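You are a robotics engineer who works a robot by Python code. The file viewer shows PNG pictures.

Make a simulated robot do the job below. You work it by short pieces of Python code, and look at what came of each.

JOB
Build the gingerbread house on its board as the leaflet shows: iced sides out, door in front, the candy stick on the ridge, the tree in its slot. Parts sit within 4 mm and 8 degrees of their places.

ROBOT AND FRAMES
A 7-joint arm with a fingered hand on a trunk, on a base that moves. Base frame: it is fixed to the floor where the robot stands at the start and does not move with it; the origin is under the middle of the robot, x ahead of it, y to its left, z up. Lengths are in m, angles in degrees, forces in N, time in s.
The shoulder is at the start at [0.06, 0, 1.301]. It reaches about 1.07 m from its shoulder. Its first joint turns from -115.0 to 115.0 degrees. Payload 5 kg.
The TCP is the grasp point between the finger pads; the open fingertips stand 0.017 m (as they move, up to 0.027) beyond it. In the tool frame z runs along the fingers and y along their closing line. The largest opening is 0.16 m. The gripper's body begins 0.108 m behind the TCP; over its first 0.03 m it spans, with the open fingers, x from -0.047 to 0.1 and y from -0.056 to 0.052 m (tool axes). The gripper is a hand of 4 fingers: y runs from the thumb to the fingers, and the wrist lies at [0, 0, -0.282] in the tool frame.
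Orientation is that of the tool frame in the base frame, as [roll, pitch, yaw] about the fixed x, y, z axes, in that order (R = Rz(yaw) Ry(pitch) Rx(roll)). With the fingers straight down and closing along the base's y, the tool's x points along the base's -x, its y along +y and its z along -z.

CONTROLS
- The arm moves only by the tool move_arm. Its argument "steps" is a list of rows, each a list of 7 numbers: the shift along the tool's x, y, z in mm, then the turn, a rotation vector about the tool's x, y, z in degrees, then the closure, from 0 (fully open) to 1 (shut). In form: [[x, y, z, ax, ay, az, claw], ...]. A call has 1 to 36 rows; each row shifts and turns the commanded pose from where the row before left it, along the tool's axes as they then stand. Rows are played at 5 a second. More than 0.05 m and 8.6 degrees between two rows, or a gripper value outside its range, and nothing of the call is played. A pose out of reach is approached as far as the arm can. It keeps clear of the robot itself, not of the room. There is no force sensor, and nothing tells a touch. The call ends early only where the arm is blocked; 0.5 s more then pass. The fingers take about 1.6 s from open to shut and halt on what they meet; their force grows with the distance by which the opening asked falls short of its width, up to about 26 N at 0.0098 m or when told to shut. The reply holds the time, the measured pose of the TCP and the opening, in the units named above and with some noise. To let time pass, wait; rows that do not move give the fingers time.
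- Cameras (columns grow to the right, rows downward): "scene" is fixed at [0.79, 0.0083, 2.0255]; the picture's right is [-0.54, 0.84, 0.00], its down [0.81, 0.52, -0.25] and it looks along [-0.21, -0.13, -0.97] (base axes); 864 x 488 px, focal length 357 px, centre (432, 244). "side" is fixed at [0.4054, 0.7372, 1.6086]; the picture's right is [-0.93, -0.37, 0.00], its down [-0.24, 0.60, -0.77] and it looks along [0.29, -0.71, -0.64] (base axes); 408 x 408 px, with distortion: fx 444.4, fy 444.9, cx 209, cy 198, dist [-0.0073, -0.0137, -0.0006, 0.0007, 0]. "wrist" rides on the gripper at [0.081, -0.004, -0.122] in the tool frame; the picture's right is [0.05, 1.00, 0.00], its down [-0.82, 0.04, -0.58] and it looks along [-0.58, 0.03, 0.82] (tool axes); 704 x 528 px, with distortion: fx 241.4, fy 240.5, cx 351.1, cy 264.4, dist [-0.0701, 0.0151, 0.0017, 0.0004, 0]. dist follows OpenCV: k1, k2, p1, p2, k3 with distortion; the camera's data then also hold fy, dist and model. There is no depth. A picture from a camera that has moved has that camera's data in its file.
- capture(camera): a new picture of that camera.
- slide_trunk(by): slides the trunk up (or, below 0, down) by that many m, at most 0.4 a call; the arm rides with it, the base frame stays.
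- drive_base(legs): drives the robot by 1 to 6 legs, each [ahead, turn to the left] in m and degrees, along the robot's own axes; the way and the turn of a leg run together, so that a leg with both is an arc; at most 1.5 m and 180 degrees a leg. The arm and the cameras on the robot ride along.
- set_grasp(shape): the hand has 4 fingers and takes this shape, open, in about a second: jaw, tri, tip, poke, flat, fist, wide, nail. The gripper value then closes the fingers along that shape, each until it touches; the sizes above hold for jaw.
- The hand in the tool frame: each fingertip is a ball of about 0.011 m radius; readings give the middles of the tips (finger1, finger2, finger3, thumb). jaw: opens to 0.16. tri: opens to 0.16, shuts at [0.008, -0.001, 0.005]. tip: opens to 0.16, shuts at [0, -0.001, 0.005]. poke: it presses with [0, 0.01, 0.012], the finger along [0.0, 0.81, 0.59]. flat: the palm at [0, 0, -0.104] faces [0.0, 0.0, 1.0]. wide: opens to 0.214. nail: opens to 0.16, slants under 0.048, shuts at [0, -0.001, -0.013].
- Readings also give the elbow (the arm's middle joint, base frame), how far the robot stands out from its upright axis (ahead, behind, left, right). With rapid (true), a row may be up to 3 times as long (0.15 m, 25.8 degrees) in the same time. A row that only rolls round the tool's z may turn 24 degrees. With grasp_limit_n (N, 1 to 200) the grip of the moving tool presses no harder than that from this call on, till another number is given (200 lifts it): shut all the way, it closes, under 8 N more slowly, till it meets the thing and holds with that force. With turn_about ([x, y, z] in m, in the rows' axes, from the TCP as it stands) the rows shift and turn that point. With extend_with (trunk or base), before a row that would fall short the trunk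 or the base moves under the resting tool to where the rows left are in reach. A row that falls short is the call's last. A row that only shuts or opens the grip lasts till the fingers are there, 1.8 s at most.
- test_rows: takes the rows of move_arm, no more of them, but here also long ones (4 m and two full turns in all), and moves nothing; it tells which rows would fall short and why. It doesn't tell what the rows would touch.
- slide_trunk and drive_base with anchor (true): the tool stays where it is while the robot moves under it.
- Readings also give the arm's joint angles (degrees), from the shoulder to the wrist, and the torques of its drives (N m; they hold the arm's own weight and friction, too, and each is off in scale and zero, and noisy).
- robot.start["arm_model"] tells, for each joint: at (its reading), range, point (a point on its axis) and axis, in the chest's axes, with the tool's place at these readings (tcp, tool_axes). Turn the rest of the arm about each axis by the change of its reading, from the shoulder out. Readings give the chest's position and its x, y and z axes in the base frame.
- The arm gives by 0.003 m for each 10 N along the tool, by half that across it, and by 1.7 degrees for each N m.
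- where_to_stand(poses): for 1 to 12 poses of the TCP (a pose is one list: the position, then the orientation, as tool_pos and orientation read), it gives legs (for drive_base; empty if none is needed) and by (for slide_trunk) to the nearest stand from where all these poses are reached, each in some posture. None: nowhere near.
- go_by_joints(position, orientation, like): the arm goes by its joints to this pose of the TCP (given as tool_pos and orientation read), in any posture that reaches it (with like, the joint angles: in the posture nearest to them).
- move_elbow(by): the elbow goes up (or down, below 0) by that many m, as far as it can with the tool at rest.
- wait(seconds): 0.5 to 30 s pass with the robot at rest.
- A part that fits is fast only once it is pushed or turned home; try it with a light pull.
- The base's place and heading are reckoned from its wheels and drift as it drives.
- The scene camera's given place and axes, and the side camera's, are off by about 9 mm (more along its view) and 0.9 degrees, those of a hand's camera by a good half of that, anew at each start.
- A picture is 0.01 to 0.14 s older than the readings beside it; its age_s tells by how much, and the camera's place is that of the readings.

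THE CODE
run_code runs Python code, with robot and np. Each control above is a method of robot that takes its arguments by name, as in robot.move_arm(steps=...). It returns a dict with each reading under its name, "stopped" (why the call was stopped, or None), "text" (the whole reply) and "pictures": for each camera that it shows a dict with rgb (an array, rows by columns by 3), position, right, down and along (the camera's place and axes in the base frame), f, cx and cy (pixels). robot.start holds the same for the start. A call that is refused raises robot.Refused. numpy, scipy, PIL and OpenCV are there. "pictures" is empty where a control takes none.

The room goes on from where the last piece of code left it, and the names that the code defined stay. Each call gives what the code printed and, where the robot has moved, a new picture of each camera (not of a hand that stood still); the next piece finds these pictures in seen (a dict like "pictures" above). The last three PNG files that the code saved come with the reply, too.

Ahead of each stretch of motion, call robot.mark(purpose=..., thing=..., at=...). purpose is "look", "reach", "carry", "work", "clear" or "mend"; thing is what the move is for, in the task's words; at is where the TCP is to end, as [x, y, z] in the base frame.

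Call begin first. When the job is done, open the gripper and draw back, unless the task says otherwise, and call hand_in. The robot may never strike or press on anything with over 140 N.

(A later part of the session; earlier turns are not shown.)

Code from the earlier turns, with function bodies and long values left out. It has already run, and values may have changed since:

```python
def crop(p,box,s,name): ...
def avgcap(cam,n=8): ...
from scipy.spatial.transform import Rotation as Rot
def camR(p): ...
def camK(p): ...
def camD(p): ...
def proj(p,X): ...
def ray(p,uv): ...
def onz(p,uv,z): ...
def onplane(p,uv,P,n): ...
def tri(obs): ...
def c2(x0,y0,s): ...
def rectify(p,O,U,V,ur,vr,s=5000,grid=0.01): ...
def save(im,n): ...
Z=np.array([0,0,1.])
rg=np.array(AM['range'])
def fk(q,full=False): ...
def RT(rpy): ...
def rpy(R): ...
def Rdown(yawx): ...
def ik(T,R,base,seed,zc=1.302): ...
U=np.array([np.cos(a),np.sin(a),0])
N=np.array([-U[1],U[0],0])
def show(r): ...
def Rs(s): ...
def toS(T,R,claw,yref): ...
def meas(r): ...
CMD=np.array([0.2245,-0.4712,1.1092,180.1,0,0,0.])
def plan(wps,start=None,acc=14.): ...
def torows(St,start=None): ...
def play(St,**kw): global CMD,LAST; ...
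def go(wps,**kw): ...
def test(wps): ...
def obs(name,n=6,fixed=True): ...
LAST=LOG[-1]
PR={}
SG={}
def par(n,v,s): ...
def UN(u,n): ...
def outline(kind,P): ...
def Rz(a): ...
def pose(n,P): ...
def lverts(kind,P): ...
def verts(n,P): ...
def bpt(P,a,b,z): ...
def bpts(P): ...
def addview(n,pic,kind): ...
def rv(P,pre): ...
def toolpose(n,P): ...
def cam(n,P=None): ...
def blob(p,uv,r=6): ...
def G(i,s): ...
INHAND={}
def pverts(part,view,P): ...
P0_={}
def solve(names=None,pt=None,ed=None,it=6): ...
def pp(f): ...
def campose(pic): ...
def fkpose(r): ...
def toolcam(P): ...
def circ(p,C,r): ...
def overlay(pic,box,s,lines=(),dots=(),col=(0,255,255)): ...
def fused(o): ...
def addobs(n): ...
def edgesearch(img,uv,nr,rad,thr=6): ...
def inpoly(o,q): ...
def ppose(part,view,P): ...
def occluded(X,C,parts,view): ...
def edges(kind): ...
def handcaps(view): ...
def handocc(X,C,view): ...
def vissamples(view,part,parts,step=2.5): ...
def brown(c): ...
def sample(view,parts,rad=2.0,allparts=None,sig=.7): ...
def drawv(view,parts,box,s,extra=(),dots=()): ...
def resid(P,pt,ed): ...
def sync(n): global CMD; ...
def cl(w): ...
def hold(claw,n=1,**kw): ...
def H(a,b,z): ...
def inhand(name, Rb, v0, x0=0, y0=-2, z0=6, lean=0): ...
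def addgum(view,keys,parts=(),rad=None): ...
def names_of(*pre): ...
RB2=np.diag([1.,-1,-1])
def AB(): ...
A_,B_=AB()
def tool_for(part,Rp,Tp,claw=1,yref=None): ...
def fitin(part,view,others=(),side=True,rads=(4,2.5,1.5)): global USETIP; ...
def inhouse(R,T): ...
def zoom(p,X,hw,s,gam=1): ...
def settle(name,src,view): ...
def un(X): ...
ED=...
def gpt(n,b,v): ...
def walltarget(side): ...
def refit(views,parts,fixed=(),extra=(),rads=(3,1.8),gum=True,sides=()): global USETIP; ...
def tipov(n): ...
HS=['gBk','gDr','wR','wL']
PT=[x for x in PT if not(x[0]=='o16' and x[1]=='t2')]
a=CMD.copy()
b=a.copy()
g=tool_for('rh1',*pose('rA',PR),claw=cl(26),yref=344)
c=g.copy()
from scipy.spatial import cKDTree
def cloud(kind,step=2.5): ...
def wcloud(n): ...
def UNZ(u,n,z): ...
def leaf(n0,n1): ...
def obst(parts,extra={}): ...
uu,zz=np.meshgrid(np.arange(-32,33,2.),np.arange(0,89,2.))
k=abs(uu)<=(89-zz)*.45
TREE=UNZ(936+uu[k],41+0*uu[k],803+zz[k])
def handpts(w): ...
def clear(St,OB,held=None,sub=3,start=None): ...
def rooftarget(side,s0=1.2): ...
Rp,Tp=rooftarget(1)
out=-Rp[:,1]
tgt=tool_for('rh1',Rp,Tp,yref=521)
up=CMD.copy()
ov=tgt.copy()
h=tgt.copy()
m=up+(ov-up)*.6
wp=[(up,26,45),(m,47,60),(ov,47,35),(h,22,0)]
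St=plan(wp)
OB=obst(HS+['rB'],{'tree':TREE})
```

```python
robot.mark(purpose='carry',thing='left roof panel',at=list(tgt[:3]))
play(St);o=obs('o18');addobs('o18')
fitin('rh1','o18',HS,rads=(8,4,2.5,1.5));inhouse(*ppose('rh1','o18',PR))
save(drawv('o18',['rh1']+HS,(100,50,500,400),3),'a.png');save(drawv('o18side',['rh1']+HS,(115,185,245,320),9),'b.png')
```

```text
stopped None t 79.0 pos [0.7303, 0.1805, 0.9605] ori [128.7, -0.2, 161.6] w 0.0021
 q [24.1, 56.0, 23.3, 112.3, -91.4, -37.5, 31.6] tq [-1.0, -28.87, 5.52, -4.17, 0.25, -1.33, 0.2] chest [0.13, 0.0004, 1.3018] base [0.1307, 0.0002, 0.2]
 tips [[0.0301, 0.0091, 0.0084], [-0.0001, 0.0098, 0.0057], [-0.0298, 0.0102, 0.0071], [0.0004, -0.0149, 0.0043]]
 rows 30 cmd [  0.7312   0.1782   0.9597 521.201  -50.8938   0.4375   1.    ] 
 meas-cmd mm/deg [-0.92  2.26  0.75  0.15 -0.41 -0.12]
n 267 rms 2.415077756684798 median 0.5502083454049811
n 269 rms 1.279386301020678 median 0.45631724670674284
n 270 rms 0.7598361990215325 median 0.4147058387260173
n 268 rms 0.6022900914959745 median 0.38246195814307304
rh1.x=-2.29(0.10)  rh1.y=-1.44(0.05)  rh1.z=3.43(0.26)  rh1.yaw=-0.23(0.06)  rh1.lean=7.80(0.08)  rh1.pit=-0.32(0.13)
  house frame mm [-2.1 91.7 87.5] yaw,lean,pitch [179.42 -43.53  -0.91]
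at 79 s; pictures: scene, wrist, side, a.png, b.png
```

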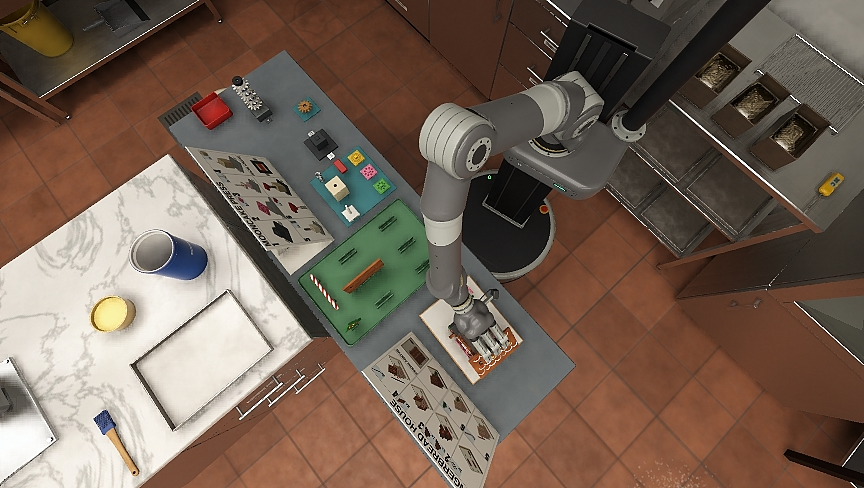

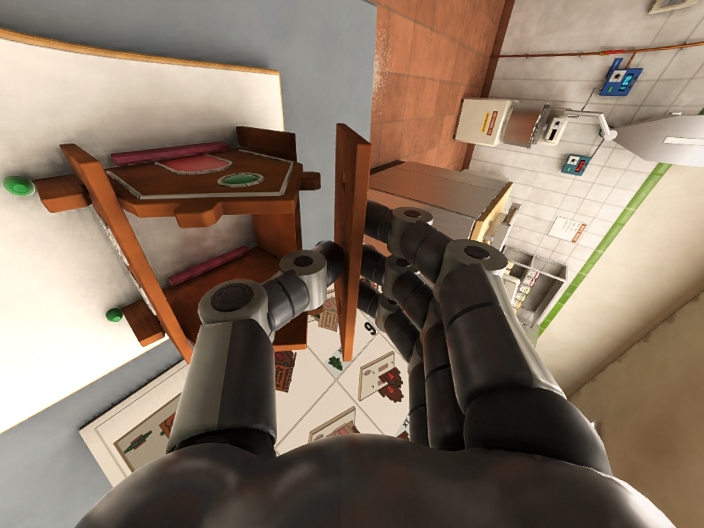

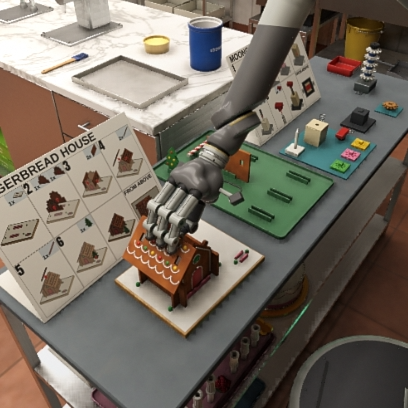

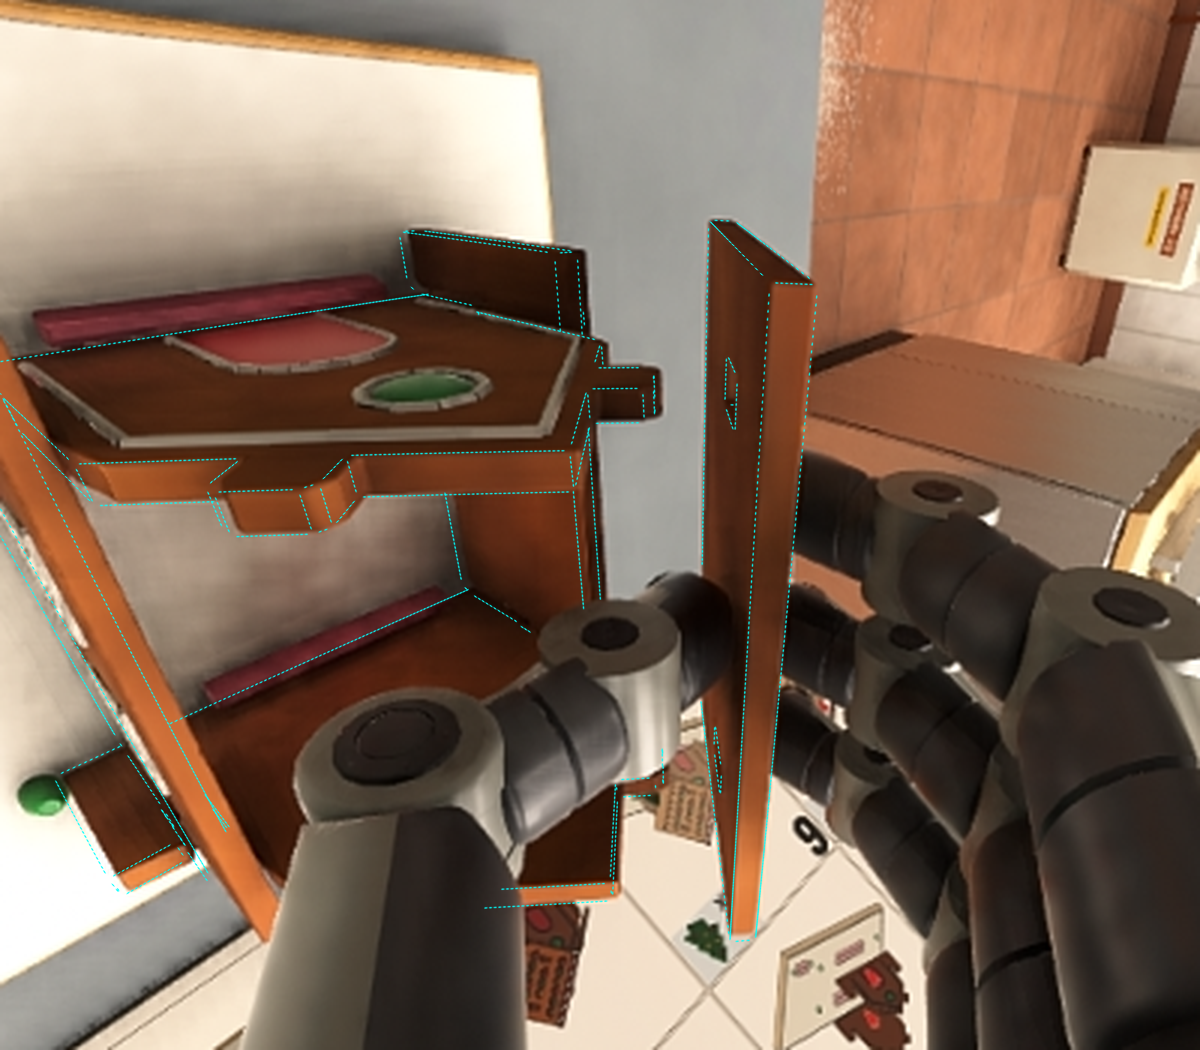

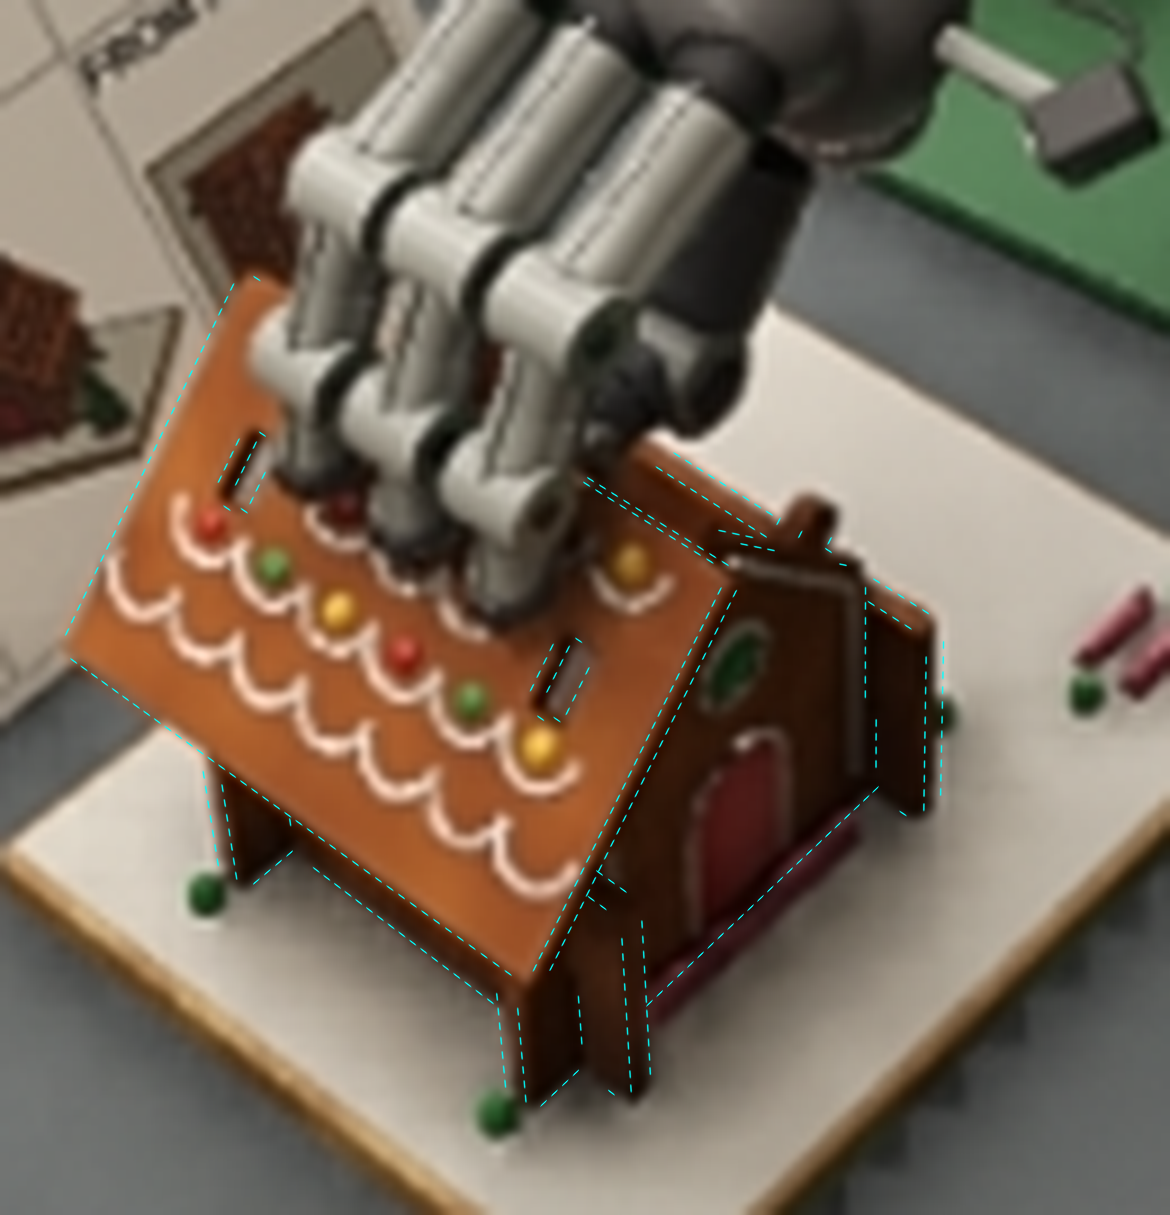

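```python
addgum('o18',['g_farR','g_nearR'])
P0_['rh1.z']=5.4;SG['rh1.z']=.5
refit({'o16':HS[:3],'o17side':HS,'o17scene':HS,'o18':HS+['rh1'],'o18side':['rh1']+HS,'o18scene':['rh1']},HS+['rh1'],rads=(3,2,1.5))
Rp,Tp=rooftarget(1);inhouse(Rp,Tp)
def holes(part,view):
    R,T=ppose(part,view,PR);Rn,Tn=rooftarget(1 if (R[:,0]@A_)<0 else -1,0)
    for nm,p in(('hole+',(50,3.3,60)),('hole-',(-50,3.3,60)),('top',(0,3.3,99.6)),('eave',(0,3.3,0))):
        p=np.array(p)/1000;print('  ',nm,'offset (along, inward, upslope) mm',np.round((Rn.T@(R@p+T-Tn)-p)*1000,1))
holes('rh1','o18')
save(drawv('o18',['rh1']+HS,(100,100,400,380),4),'a.png');save(drawv('o18side',['rh1']+HS,(115,205,225,320),9),'b.png')
```

```text
o18 g_farR [ 4. -2.]; o18 g_nearR [ 7.  -2.3]; 
n 1769 rms 1.0023777714588802 median 0.36247570280222924
n 1779 rms 0.709239074053209 median 0.31506868242916364
n 1750 rms 0.627612314734369 median 0.2902877725587817
gBk  house frame mm [49.9 -0.   4.4] yaw,lean,pitch [91.18 -0.13 -0.01]
gDr  house frame mm [-49.4   0.6   4.2] yaw,lean,pitch [-88.82   0.2    0.  ]
wR  house frame mm [  2.2 -55.3   1.9] yaw,lean,pitch [-0.39  0.76  0.03]
wL  house frame mm [-1.5 54.4  4. ] yaw,lean,pitch [179.38  -0.1    0.01]
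rh1  house frame mm [-1.4 91.1 85.7] yaw,lean,pitch [179.48 -43.26  -0.85]
rh1.x=-2.47(0.10)  rh1.y=-1.42(0.05)  rh1.z=4.88(0.26)  rh1.yaw=-0.28(0.06)  rh1.lean=7.92(0.08)  rh1.pit=-0.37(0.14)
o16:0=-0.15(0.14)  o16:1=-0.80(0.16)  o16:2=0.39(0.21)  o16:3=0.05(0.05)  o16:4=-0.04(0.05)  o16:5=0.02(0.05)  o18:0=-0.02(0.15)  o18:1=-1.52(0.18)  o18:2=-0.68(0.21)  o18:3=-0.18(0.05)  o18:4=-0.07(0.05)  o18:5=0.02(0.05)
tab span 0.09947748716907236
  house frame mm [-0.3 73.8 69.5] yaw,lean,pitch [179.62 -45.     0.  ]
tab span 0.09947748716907236
   hole+ offset (along, inward, upslope) mm [  0.4 -25.6  -1.2]
   hole- offset (along, inward, upslope) mm [  0.4 -25.4  -2.5]
   top offset (along, inward, upslope) mm [ -0.1 -26.7  -1.9]
   eave offset (along, inward, upslope) mm [  1.2 -23.7  -1.8]
at 79 s; pictures: a.png, b.png
```

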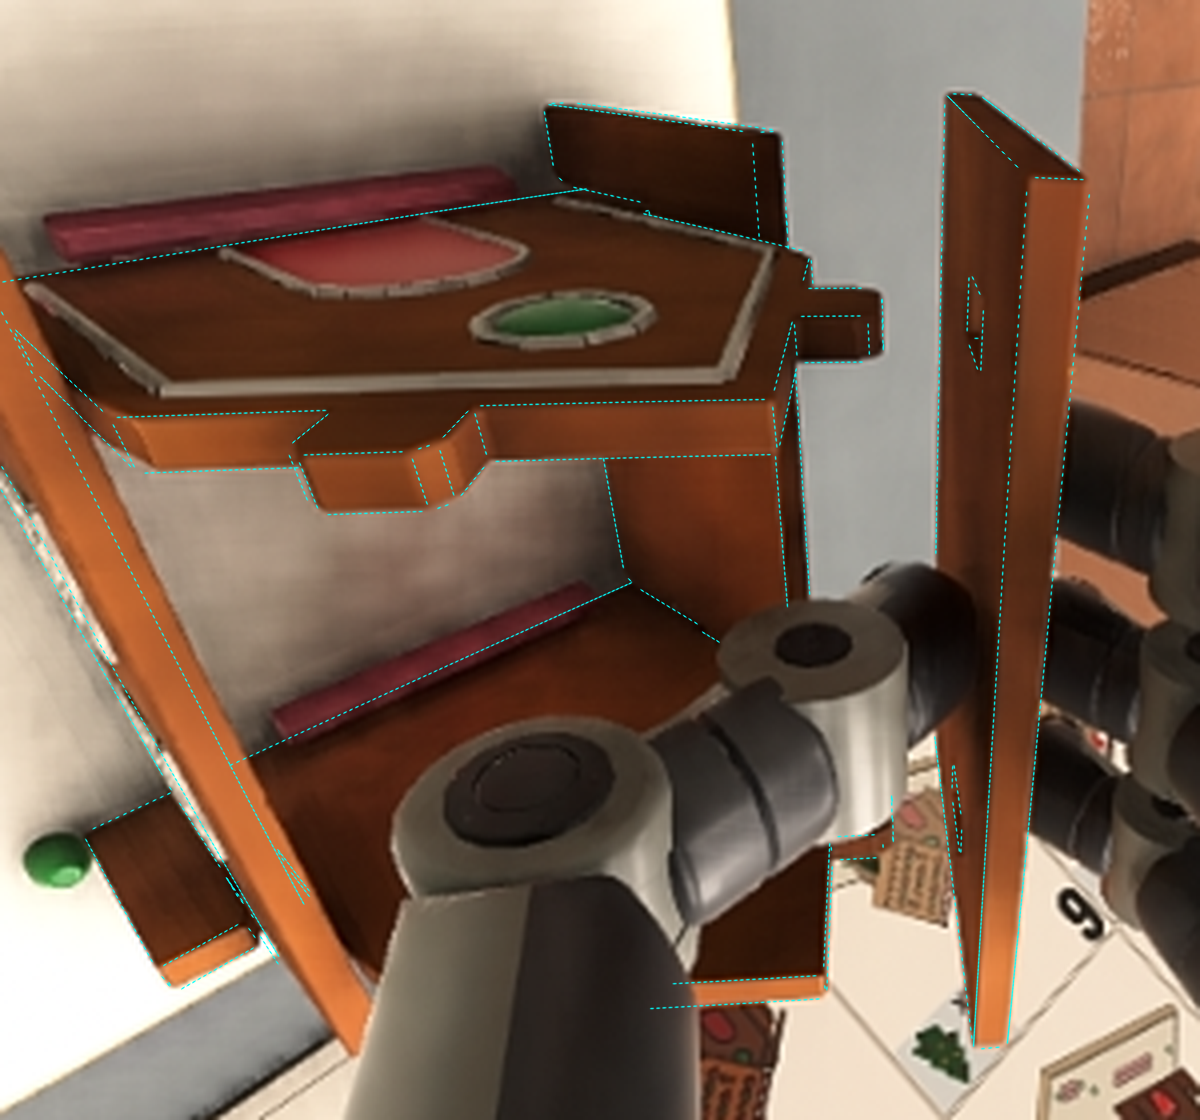

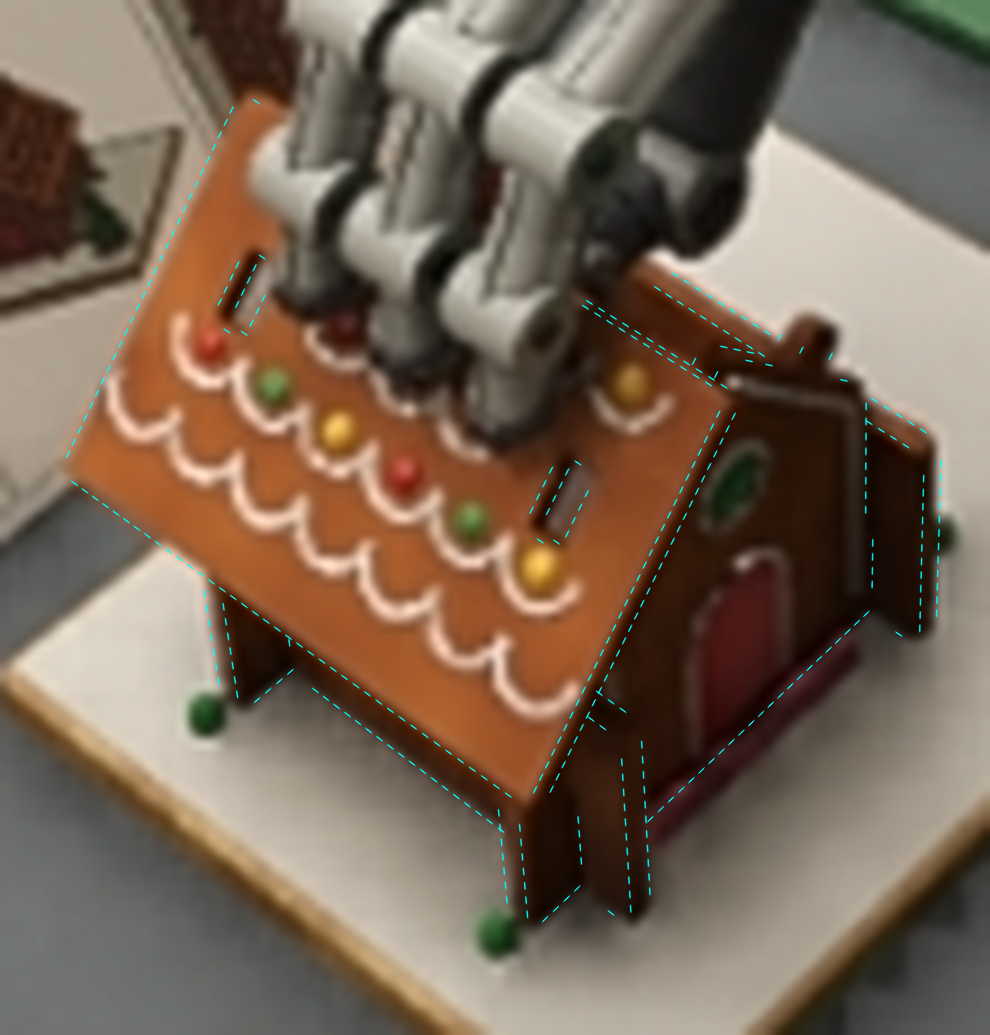

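```python
sync('o18');Rp,Tp=rooftarget(1,.8);out=-Rp[:,1]
tgt=tool_for('rh1',Rp,Tp);print(tgt)
robot.mark(purpose='carry',thing='left roof panel',at=list(tgt[:3]))
a=tgt.copy();a[:3]+=out*.017
go([(a,6,2),(tgt,4.5,0)]);o=obs('o19');addobs('o19')
refit({'o19':HS[:2]+['wL','rh1'],'o19side':['rh1'],'o19scene':['rh1']},['rh1'],fixed=HS,rads=(3,2,1.5));holes('rh1','o19')
save(drawv('o19',['rh1']+HS,(100,100,400,380),4),'a.png');save(drawv('o19side',['rh1']+HS,(115,205,225,320),9),'b.png')
```

```text
sync [  0.7298   0.1789   0.9594 521.4525 -51.1872   0.2022   1.    ]
tab span 0.09947748716907236
[  0.7237   0.1605   0.9417 521.8032 -52.9214  -0.8116   1.    ]
stopped None t 80.5 pos [0.724, 0.1613, 0.9422] ori [127.2, 0.5, 161.1] w 0.0021
 q [27.0, 58.9, 23.0, 112.4, -89.5, -39.1, 26.3] tq [0.15, -28.03, 5.11, -3.28, 0.21, -1.29, 0.13] chest [0.1299, 0.0003, 1.3018] base [0.1307, 0.0002, 0.2]
 tips [[0.0301, 0.0091, 0.0084], [-0.0001, 0.0098, 0.0057], [-0.0298, 0.0102, 0.0071], [0.0004, -0.0149, 0.0043]]
 rows 6 cmd [  0.7237   0.1605   0.9417 521.8032 -52.9214  -0.8116   1.    ] 
 meas-cmd mm/deg [ 0.29  0.79  0.52 -0.04  0.12 -0.02]
n 687 rms 0.9084382480656387 median 0.4338928346108796
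n 687 rms 0.6673419740870828 median 0.3694647625486689
n 679 rms 0.5617162934084424 median 0.33797036008021547
rh1  house frame mm [-0.3 73.2 70.3] yaw,lean,pitch [179.74 -44.65   0.15]
rh1.x=-2.53(0.10)  rh1.y=-1.36(0.06)  rh1.z=4.91(0.26)  rh1.yaw=-0.19(0.07)  rh1.lean=8.13(0.11)  rh1.pit=-0.45(0.14)
o19:0=-0.59(0.07)  o19:1=-0.90(0.06)  o19:2=-0.58(0.10)  o19:3=-0.09(0.04)  o19:4=-0.07(0.04)  o19:5=-0.01(0.03)
tab span 0.09947748716907236
   hole+ offset (along, inward, upslope) mm [ 0.1 -0.4 -0.2]
   hole- offset (along, inward, upslope) mm [ 0.1 -0.6 -0.1]
   top offset (along, inward, upslope) mm [ 0.1 -0.7 -0.2]
   eave offset (along, inward, upslope) mm [-0.  -0.1 -0.1]
at 80 s; pictures: scene, wrist, side, a.png, b.png
```

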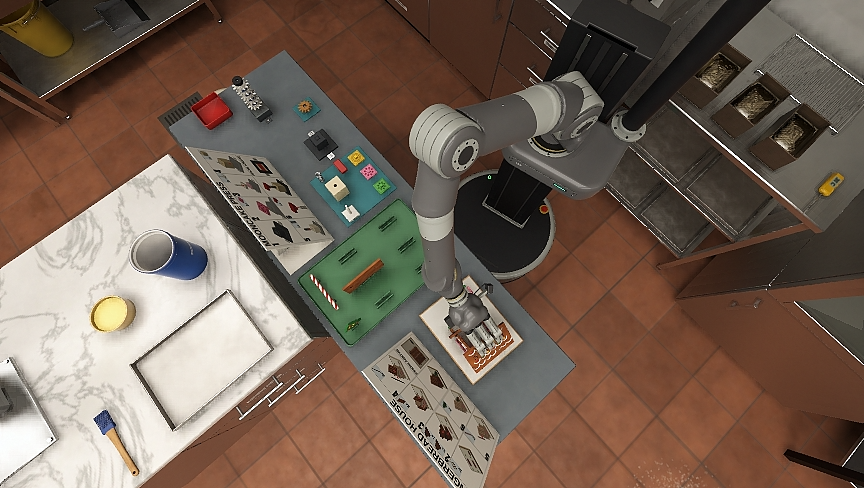

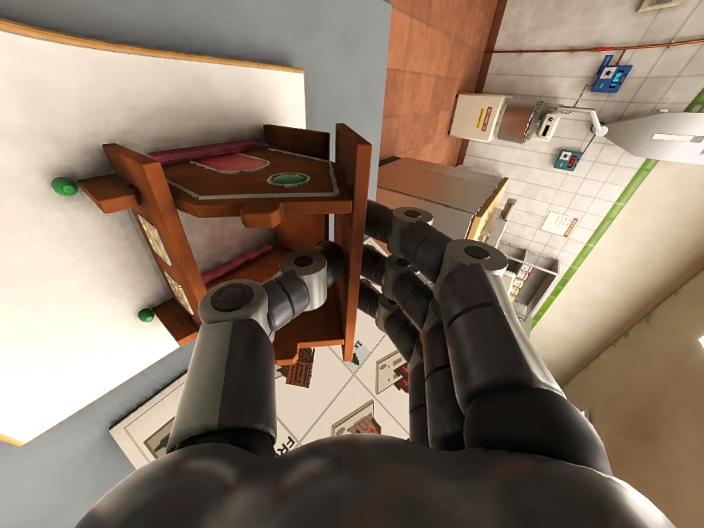

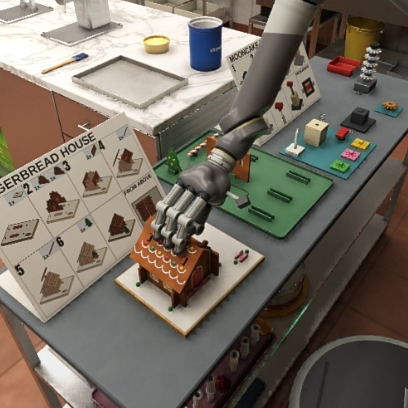

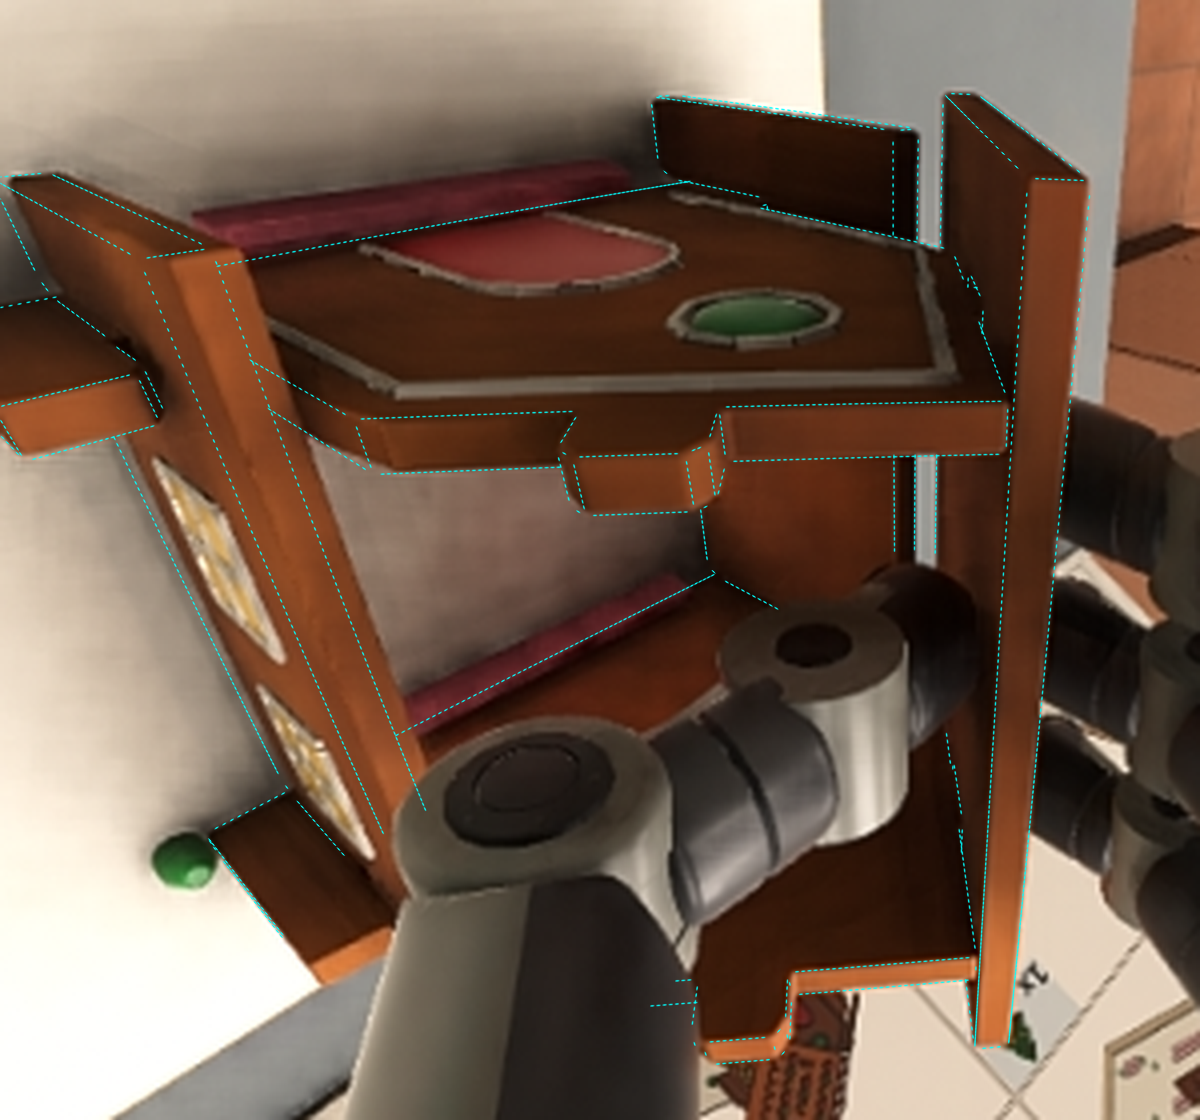

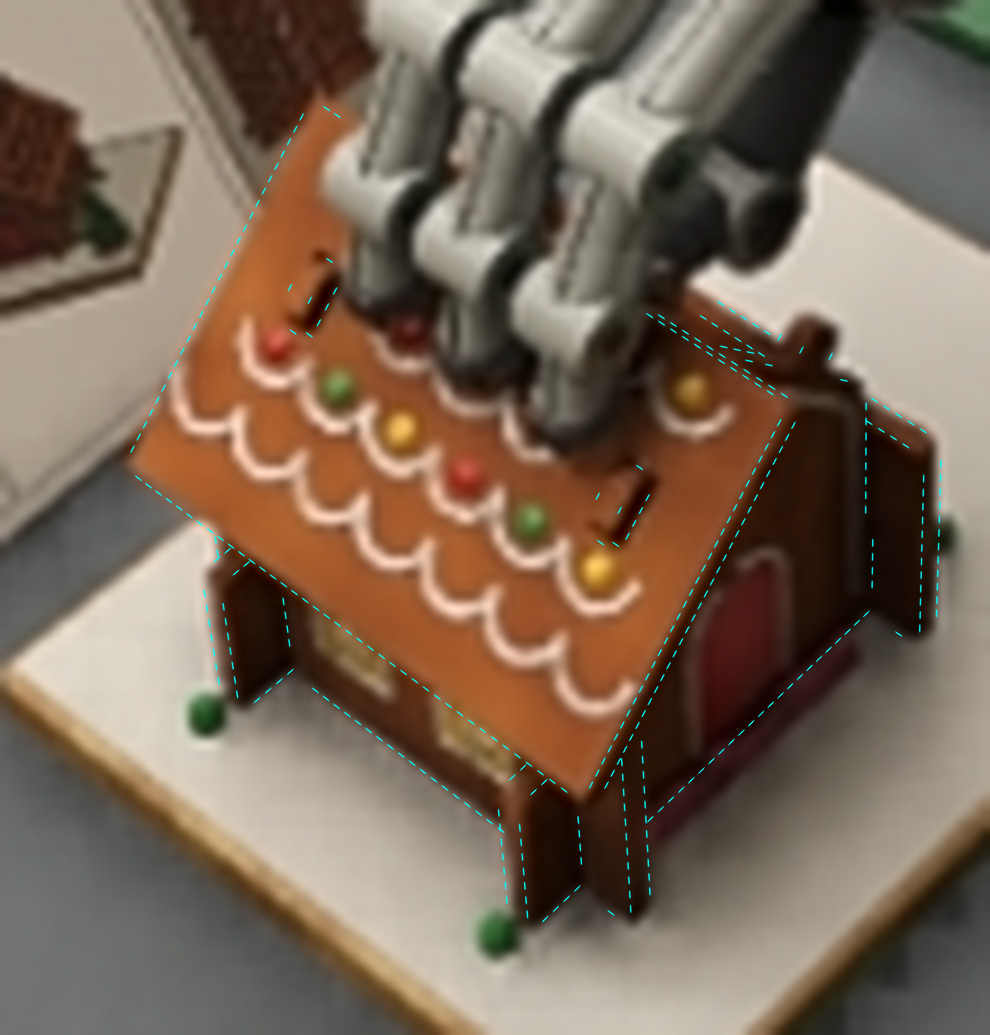

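```python
for k,v in(('x',None),):
    X=H(1.2,-54.5,0)*1000;PR['wR.x'],PR['wR.y']=X[:2];PR['wR.dz']=3.8;PR['wR.lean']=0;PR['wR.yaw']=PR['byaw']-.6
settle('rL','rh1','o19');SG['rL.pit']=1.5;sync('o19');HS=['gBk','gDr','wR','wL','rL']
def inhand2(name,Rb,p0,x0=0,y0=-1.4,z0=5,yaw=0):
    for k,v,s in[('x',x0,1.5),('y',y0,1),('z',z0,1.5),('yaw',yaw,5),('lean',0,2),('pit',0,2)]:par(name+'.'+k,v,s);P0_[name+'.'+k]=v
    def f(P):
        R=Rb@Rot.from_euler('ZXY',[P[name+'.yaw'],P[name+'.lean'],P[name+'.pit']],degrees=True).as_matrix()
        return R,np.array([P[name+'.x'],P[name+'.y'],P[name+'.z']])/1000-R@np.array(p0)/1000
    INHAND[name]=f
RBS=Rot.from_euler('y',4,degrees=True).as_matrix()@np.array([[0,0,1.],[0,-1,0],[1,0,0]])
inhand2('rh2',RBS,(-PR['rl']+6.8,0,62),yaw=5.8)
g=tool_for('rh2',*pose('rB',PR),claw=cl(24),yref=344);print(g,un(g[:3]),Rs(g)[:,2],Rs(g)[:,0])
Rp2,Tp2=rooftarget(-1,.8);t2=tool_for('rh2',Rp2,Tp2,yref=344);print(t2,un(t2[:3]),Rs(t2)[:,2],Rs(t2)[:,0])
Ri,Ti=INHAND['rh2'](PR);print('tips in plate',[np.round(Ri.T@(np.array(t)-Ti)*1000,1) for t in LAST['fingertips']])
a=CMD.copy();a[6]=cl(14);b=a.copy();b[6]=cl(28)
upv=pose('rL',PR)[0][:,2]
w1=b.copy();w1[:3]+=upv*.06
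w2=g.copy();w2[:3]+=-U*.075+Z*.06;w2[6]=cl(34)
pre=g.copy();pre[:3]-=Rs(g)[:,2]*.03;pre[6]=cl(34)
wp=[(w1,18,14),(w2,47,40),(pre,24,0)];St=plan(wp,start=b);print(np.round([np.r_[un(s[:3]),s[3:6],un(s[:3]-.282*Rs(s)[:,2])] for s in St]))
OB=obst(HS+['rB'],{'tree':TREE});clear(St,OB,None,start=b);print(robot.test_rows(steps=torows(St[:36]))['text'])
```

```text
sync [  0.7236   0.1605   0.9425 521.8179 -52.7747  -0.9519   1.    ]
[  0.6885  -0.2547   0.8652 338.5468   0.1198  85.952    0.85  ] [732.2 -53.8 865.2] [ 0.9284 -0.3647 -0.0706] [ 0.0649 -0.0278  0.9975]
tab span 0.0994709167470465
[  0.6427   0.1399   0.9279 333.0728 -44.7074  91.7705   1.    ] [578.7 312.7 927.9] [ 0.901  -0.4333  0.022 ] [0.2909 0.6409 0.7104]
tips in plate [array([-64.6, -11. ,  91.8]), array([-69.5, -11.2,  61.9]), array([-70.2, -11.5,  32.1]), array([-68.3,  13.5,  62.4])]
[[ 650.  348.  949.  522.  -53.   -1.  638.  124. 1120.]
 [ 650.  336.  962.  522.  -53.   -1.  637.  112. 1132.]
 [ 649.  323.  975.  522.  -53.   -1.  636.   99. 1145.]
 [ 649.  306.  984.  519.  -52.    1.  631.   85. 1158.]
 [ 649.  289.  981.  510.  -49.    5.  620.   76. 1164.]
 [ 650.  268.  978.  499.  -46.   10.  610.   65. 1170.]
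 [ 650.  247.  974.  489.  -43.   15.  602.   53. 1173.]
 [ 651.  227.  971.  479.  -40.   19.  595.   39. 1174.]
 [ 651.  208.  968.  469.  -38.   24.  589.   23. 1172.]
 [ 652.  189.  965.  460.  -35.   28.  583.    6. 1168.]
 [ 652.  170.  962.  450.  -32.   33.  575.  -13. 1162.]
 [ 652.  152.  959.  441.  -30.   37.  565.  -32. 1154.]
 [ 653.  134.  956.  432.  -27.   41.  552.  -50. 1144.]
 [ 653.  116.  953.  424.  -24.   46.  537.  -67. 1133.]
 [ 654.  100.  950.  415.  -22.   50.  520.  -82. 1120.]
 [ 654.   83.  948.  407.  -20.   54.  501.  -94. 1105.]
 [ 654.   66.  945.  399.  -17.   57.  480. -102. 1090.]
 [ 655.   50.  942.  391.  -15.   61.  460. -106. 1073.]
 [ 655.   34.  940.  383.  -13.   65.  439. -105. 1056.]
 [ 656.   19.  937.  375.  -10.   69.  421. -101. 1038.]
 [ 656.    3.  935.  367.   -8.   72.  404.  -92. 1019.]
 [ 656.  -12.  932.  360.   -6.   76.  391.  -79. 1000.]
 [ 656.  -27.  930.  352.   -4.   79.  382.  -63.  981.]
 [ 657.  -41.  927.  345.   -2.   83.  377.  -45.  962.]
 [ 668.  -52.  912.  339.   -0.   86.  388.  -29.  933.]
 [ 684.  -52.  891.  339.    0.   86.  404.  -26.  911.]
 [ 697.  -51.  874.  339.    0.   86.  417.  -25.  894.]
 [ 702.  -51.  867.  339.    0.   86.  422.  -25.  887.]]
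hand-gBk 18.7 @0.0; hand-gDr 15.3 @0.0; hand-wR 20.4 @0.0; hand-rL 9.0 @0.3; hand-rB 21.5 @28.0; hand-table 17.6 @28.0  of 28
every row is in reach
fingertips at the last pose, as now bent (base frame): [[0.667, -0.256, 0.896], [0.664, -0.255, 0.867], [0.663, -0.255, 0.837], [0.672, -0.231, 0.867]]
at 80 s; pictures: scene, wrist, side
```

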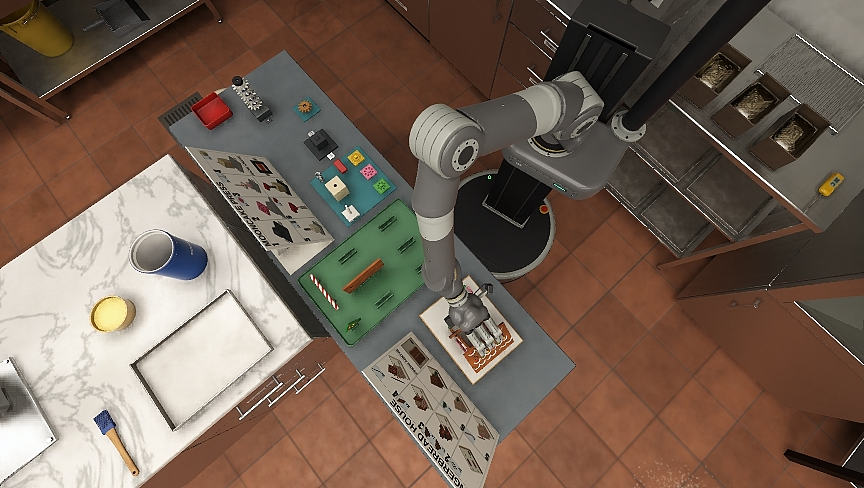

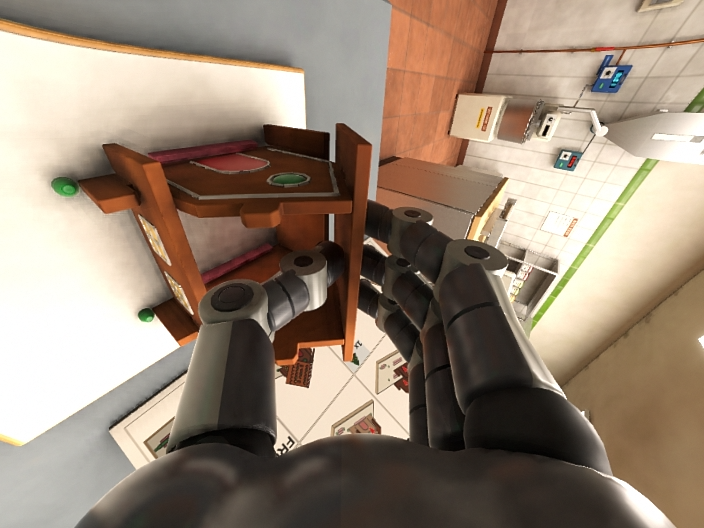

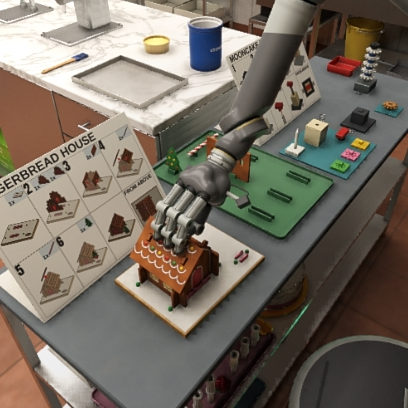

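```python
out2=-Rp2[:,1]
lift=g.copy();lift[2]+=.05
ov2=t2.copy();ov2[:3]+=out2*.055+Z*.02
h2=t2.copy();h2[:3]+=out2*.026
seq=np.vstack([St[2::2],pre,g,lift,[lift+(ov2-lift)*f for f in np.linspace(.1,1,10)],h2,t2])
print(len(seq));r=robot.test_rows(steps=torows(seq));print(r['text']);print({k:v for k,v in r.items() if k not in('text','pictures')})
base=(0.130,0.0004,0.1)
def iksol(s,n=40):
    rs=np.random.RandomState(0);L=[]
    for i in range(n):
        q,e=ik(s[:3],Rs(s),base,rg[:,0]+(rg[:,1]-rg[:,0])*rs.rand(7))
        if e<.1:L.append(np.r_[q,un(fk(q,True)[2][3]+[.13,0,1.302])])
    L=np.array(L);return np.round(L[np.argsort(L[:,2])])
print(iksol(g));print(iksol(t2))
```

```text
28
would fall short: row 22, 23, 24, 25, 26, 27, 28 (row 22: the arm would meet the robot's body; short by 0.037 m and 5.0 degrees; another posture of the arm reaches the last pose; with extend_with the robot looks for a place from which the rows are in reach)
fingertips at the last pose, as now bent (base frame): [[0.655, 0.149, 0.957], [0.646, 0.131, 0.935], [0.638, 0.111, 0.914], [0.652, 0.147, 0.918]]
{'stopped': None, 'would fall short': "row 22, 23, 24, 25, 26, 27, 28 (row 22: the arm would meet the robot's body; short by 0.037 m and 5.0 degrees; another posture of the arm reaches the last pose; with extend_with the robot looks for a place from which the rows are in reach)", 'fingertips at the last pose, as now bent (base frame)': [[0.655, 0.149, 0.957], [0.646, 0.131, 0.935], [0.638, 0.111, 0.914], [0.652, 0.147, 0.918]]}
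[[ -33.  115.  -38.  112. -161.   99.  -61.  422.  293. 1112.]
 [ -82.  146.  -38.  112.   83.  -48. -172.  180.  246.  965.]
 [ -82.  146.  -38.  112.   83.  -48. -172.  180.  246.  965.]
 [ -31.  113.  -37.  112. -164.  102.  -64.  434.  288. 1121.]
 [ -87.  148.  -36.  112. -120.   45.  -15.  164.  232.  957.]
 [ -88.  148.  -35.  112. -119.   44.  -14.  161.  229.  956.]
 [-103.  153.  -28.  112. -115.   34.   -7.  127.  188.  942.]
 [  -9.  100.  -26.  112.   73. -125.  172.  531.  193. 1202.]
 [  -7.   99.  -26.  112.  164.  126.  -97.  535.  187. 1206.]
 [  -7.   99.  -26.  112.  164.  126.  -97.  535.  187. 1206.]
 [  -5.   98.  -24.  112.  161.  127. -100.  541.  174. 1212.]
 [-112.  155.  -23.  112. -113.   29.   -3.  113.  167.  937.]
 [  43.   90.    7.  112.  111.  131. -152.  529. -120. 1262.]
 [  44.   90.    7.  112.   25. -130.  122.  527. -123. 1261.]
 [  49.   91.   11.  112.  108.  127. -155.  510. -152. 1256.]
 [  51.   92.   12.  112.   15. -125.  112.  502. -163. 1253.]
 [  56.   93.   15.  112.    9. -121.  106.  484. -186. 1246.]
 [  57.   93.   16.  112.  105.  120. -158.  480. -191. 1244.]
 [  59.   94.   17.  112.    5. -118.  101.  471. -200. 1240.]
 [  60.   94.   18.  112.    4. -118.  100.  468. -204. 1239.]
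 [  62.   95.   19.  112.  104.  116. -160.  457. -214. 1234.]
 [  67.   96.   22.  112.  103.  111. -161.  435. -232. 1223.]
 [  71.   98.   25.  112.  -10. -107.   86.  413. -247. 1212.]
 [  75.  100.   27.  112.  -15. -102.   81.  390. -260. 1200.]
 [  76.  101.   27.  112.  -17. -101.   79.  384. -262. 1196.]
 [  83.  104.   31.  112.  100.   94. -165.  347. -276. 1175.]
 [  88.  107.   33.  112.  -30.  -88.   66.  316. -282. 1156.]
 [  91.  110.   35.  112.  -34.  -84.   61.  294. -284. 1142.]
 [ 106.  120.   40.  112.  -47.  -66.   47.  210. -269. 1085.]
 [ 110.  123.   41.  112.  -50.  -61.   43.  188. -258. 1069.]
 [ 112.  124.   41.  112.  -52.  -58.   41.  177. -252. 1060.]]
[[-112.  108.  -42.  112.  151.  -40.   47.  -18.  352. 1154.]
 [-112.  108.  -42.  112.  -50.   40. -153.  -18.  352. 1154.]
 [-103.  101.  -37.  112.  136.  -50.   62.   22.  392. 1199.]
 [ -95.   95.  -32.  112.  128.  -60.   71.   65.  417. 1233.]
 [ -87.   91.  -26.  112.  123.  -70.   78.  113.  433. 1261.]
 [ -74.   86.  -17.  112.  119.  -86.   86.  191.  441. 1292.]
 [ -74.   86.  -16.  112. -112.   87. -145.  196.  441. 1293.]
 [ -67.   84.  -12.  112. -120.   95. -148.  234.  438. 1303.]
 [ -58.   83.   -4.  112.  117. -108.   95.  290.  426. 1311.]
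 [ -58.   83.   -4.  112.  117. -108.   95.  292.  426. 1311.]
 [ -52.   83.    1.  112.  118. -116.   98.  327.  414. 1312.]
 [ -43.   83.    7.  112. -154.  129. -169.  375.  390. 1309.]
 [ -36.   85.   13.  112.  122. -142.  110.  416.  364. 1300.]
 [ -29.   87.   18.  112.  128. -157.  119.  448.  337. 1288.]
 [ -27.   87.   20.  112.  164.  164.  156.  457.  327. 1284.]
 [ -27.   87.   20.  112.  164.  164.  156.  457.  327. 1284.]
 [ -27.   87.   20.  112.  164.  164.  156.  457.  327. 1284.]
 [ -27.   87.   20.  112.  133. -164.  124.  457.  327. 1284.]
 [  66.  155.   43.  112.  -32. -124.   -5.  291.  -36.  939.]
 [  66.  155.   43.  112.   62.  124.   89.  291.  -36.  939.]
 [  56.  150.   48.  112.   60.  135.   84.  332.  -34.  954.]
 [  47.  145.   51.  112.   -3. -148.   18.  373.  -26.  973.]
 [  43.  142.   51.  112.    7. -157.   27.  392.  -21.  983.]
 [  41.  140.   51.  112.   16. -164.   35.  405.  -16.  991.]
 [  41.  140.   51.  112.   16. -164.   35.  405.  -16.  991.]]
at 80 s; pictures: scene, wrist, side
```

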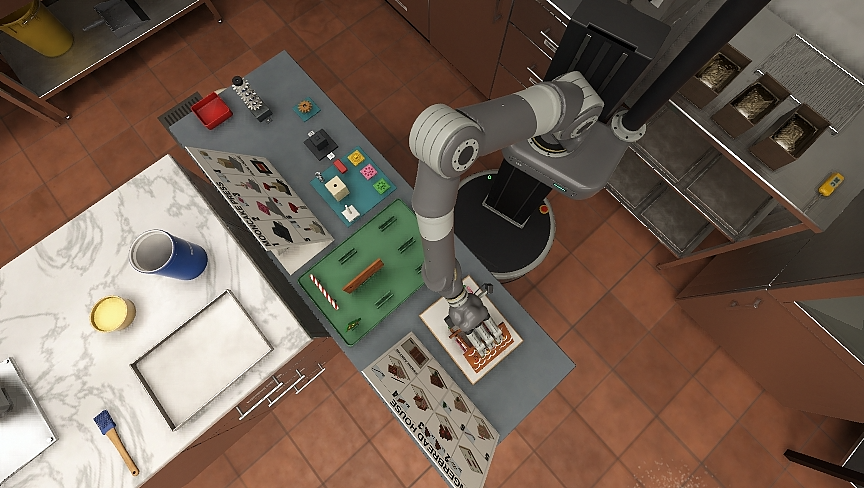

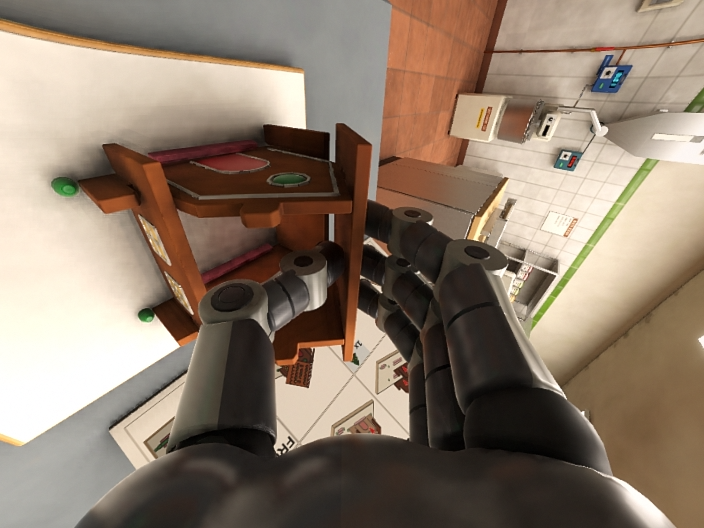

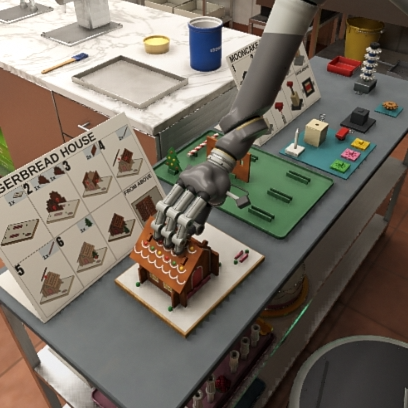

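```python
def lin(a,b,n): return np.array([a+(b-a)*f for f in np.linspace(0,1,n+1)[1:]])
def tr(seq):
    try: r=robot.test_rows(steps=torows(seq));return r.get('would fall short','OK') if 'would fall short' in r else 'OK'
    except Exception as e: return 'refused '+str(e)[:80]
first=np.vstack([w1,lin(w1,w2,8),pre,g,lift])
for db in(0,20,40,60):
    for dz,du in((0,0),(.1,0),(.1,.1),(.2,.1)):
        m=(lift+ov2)/2;m[5]-=db;m[:3]+=Z*dz+U*du
        print(db,dz,du,tr(np.vstack([first,lin(lift,m,6),lin(m,ov2,6),h2,t2]))[:130])
```

```text
0 0 0 row 19, 20, 21, 22, 23, 24, 25, 26 (row 19: the arm would meet the robot's body; short by 0.03 m and 4.0 degrees; another posture 
0 0.1 0 row 20, 21, 22, 23, 24, 25, 26 (row 20: the arm would meet the robot's body; short by 0.032 m and 4.0 degrees; another posture of 
0 0.1 0.1 row 21, 22, 23, 24, 25, 26 (row 21: the arm would meet the robot's body; short by 0.021 m and 2.0 degrees; another posture of the 
0 0.2 0.1 row 21, 22, 23, 24, 25, 26 (row 21: the arm would meet the robot's body; short by 0.012 m and 1.0 degrees; another posture of the 
20 0 0 OK
20 0.1 0 OK
20 0.1 0.1 OK
20 0.2 0.1 OK
40 0 0 OK
40 0.1 0 OK
40 0.1 0.1 OK
40 0.2 0.1 OK
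60 0 0 OK
60 0.1 0 OK
60 0.1 0.1 OK
60 0.2 0.1 OK
at 80 s; pictures: scene, wrist, side
```

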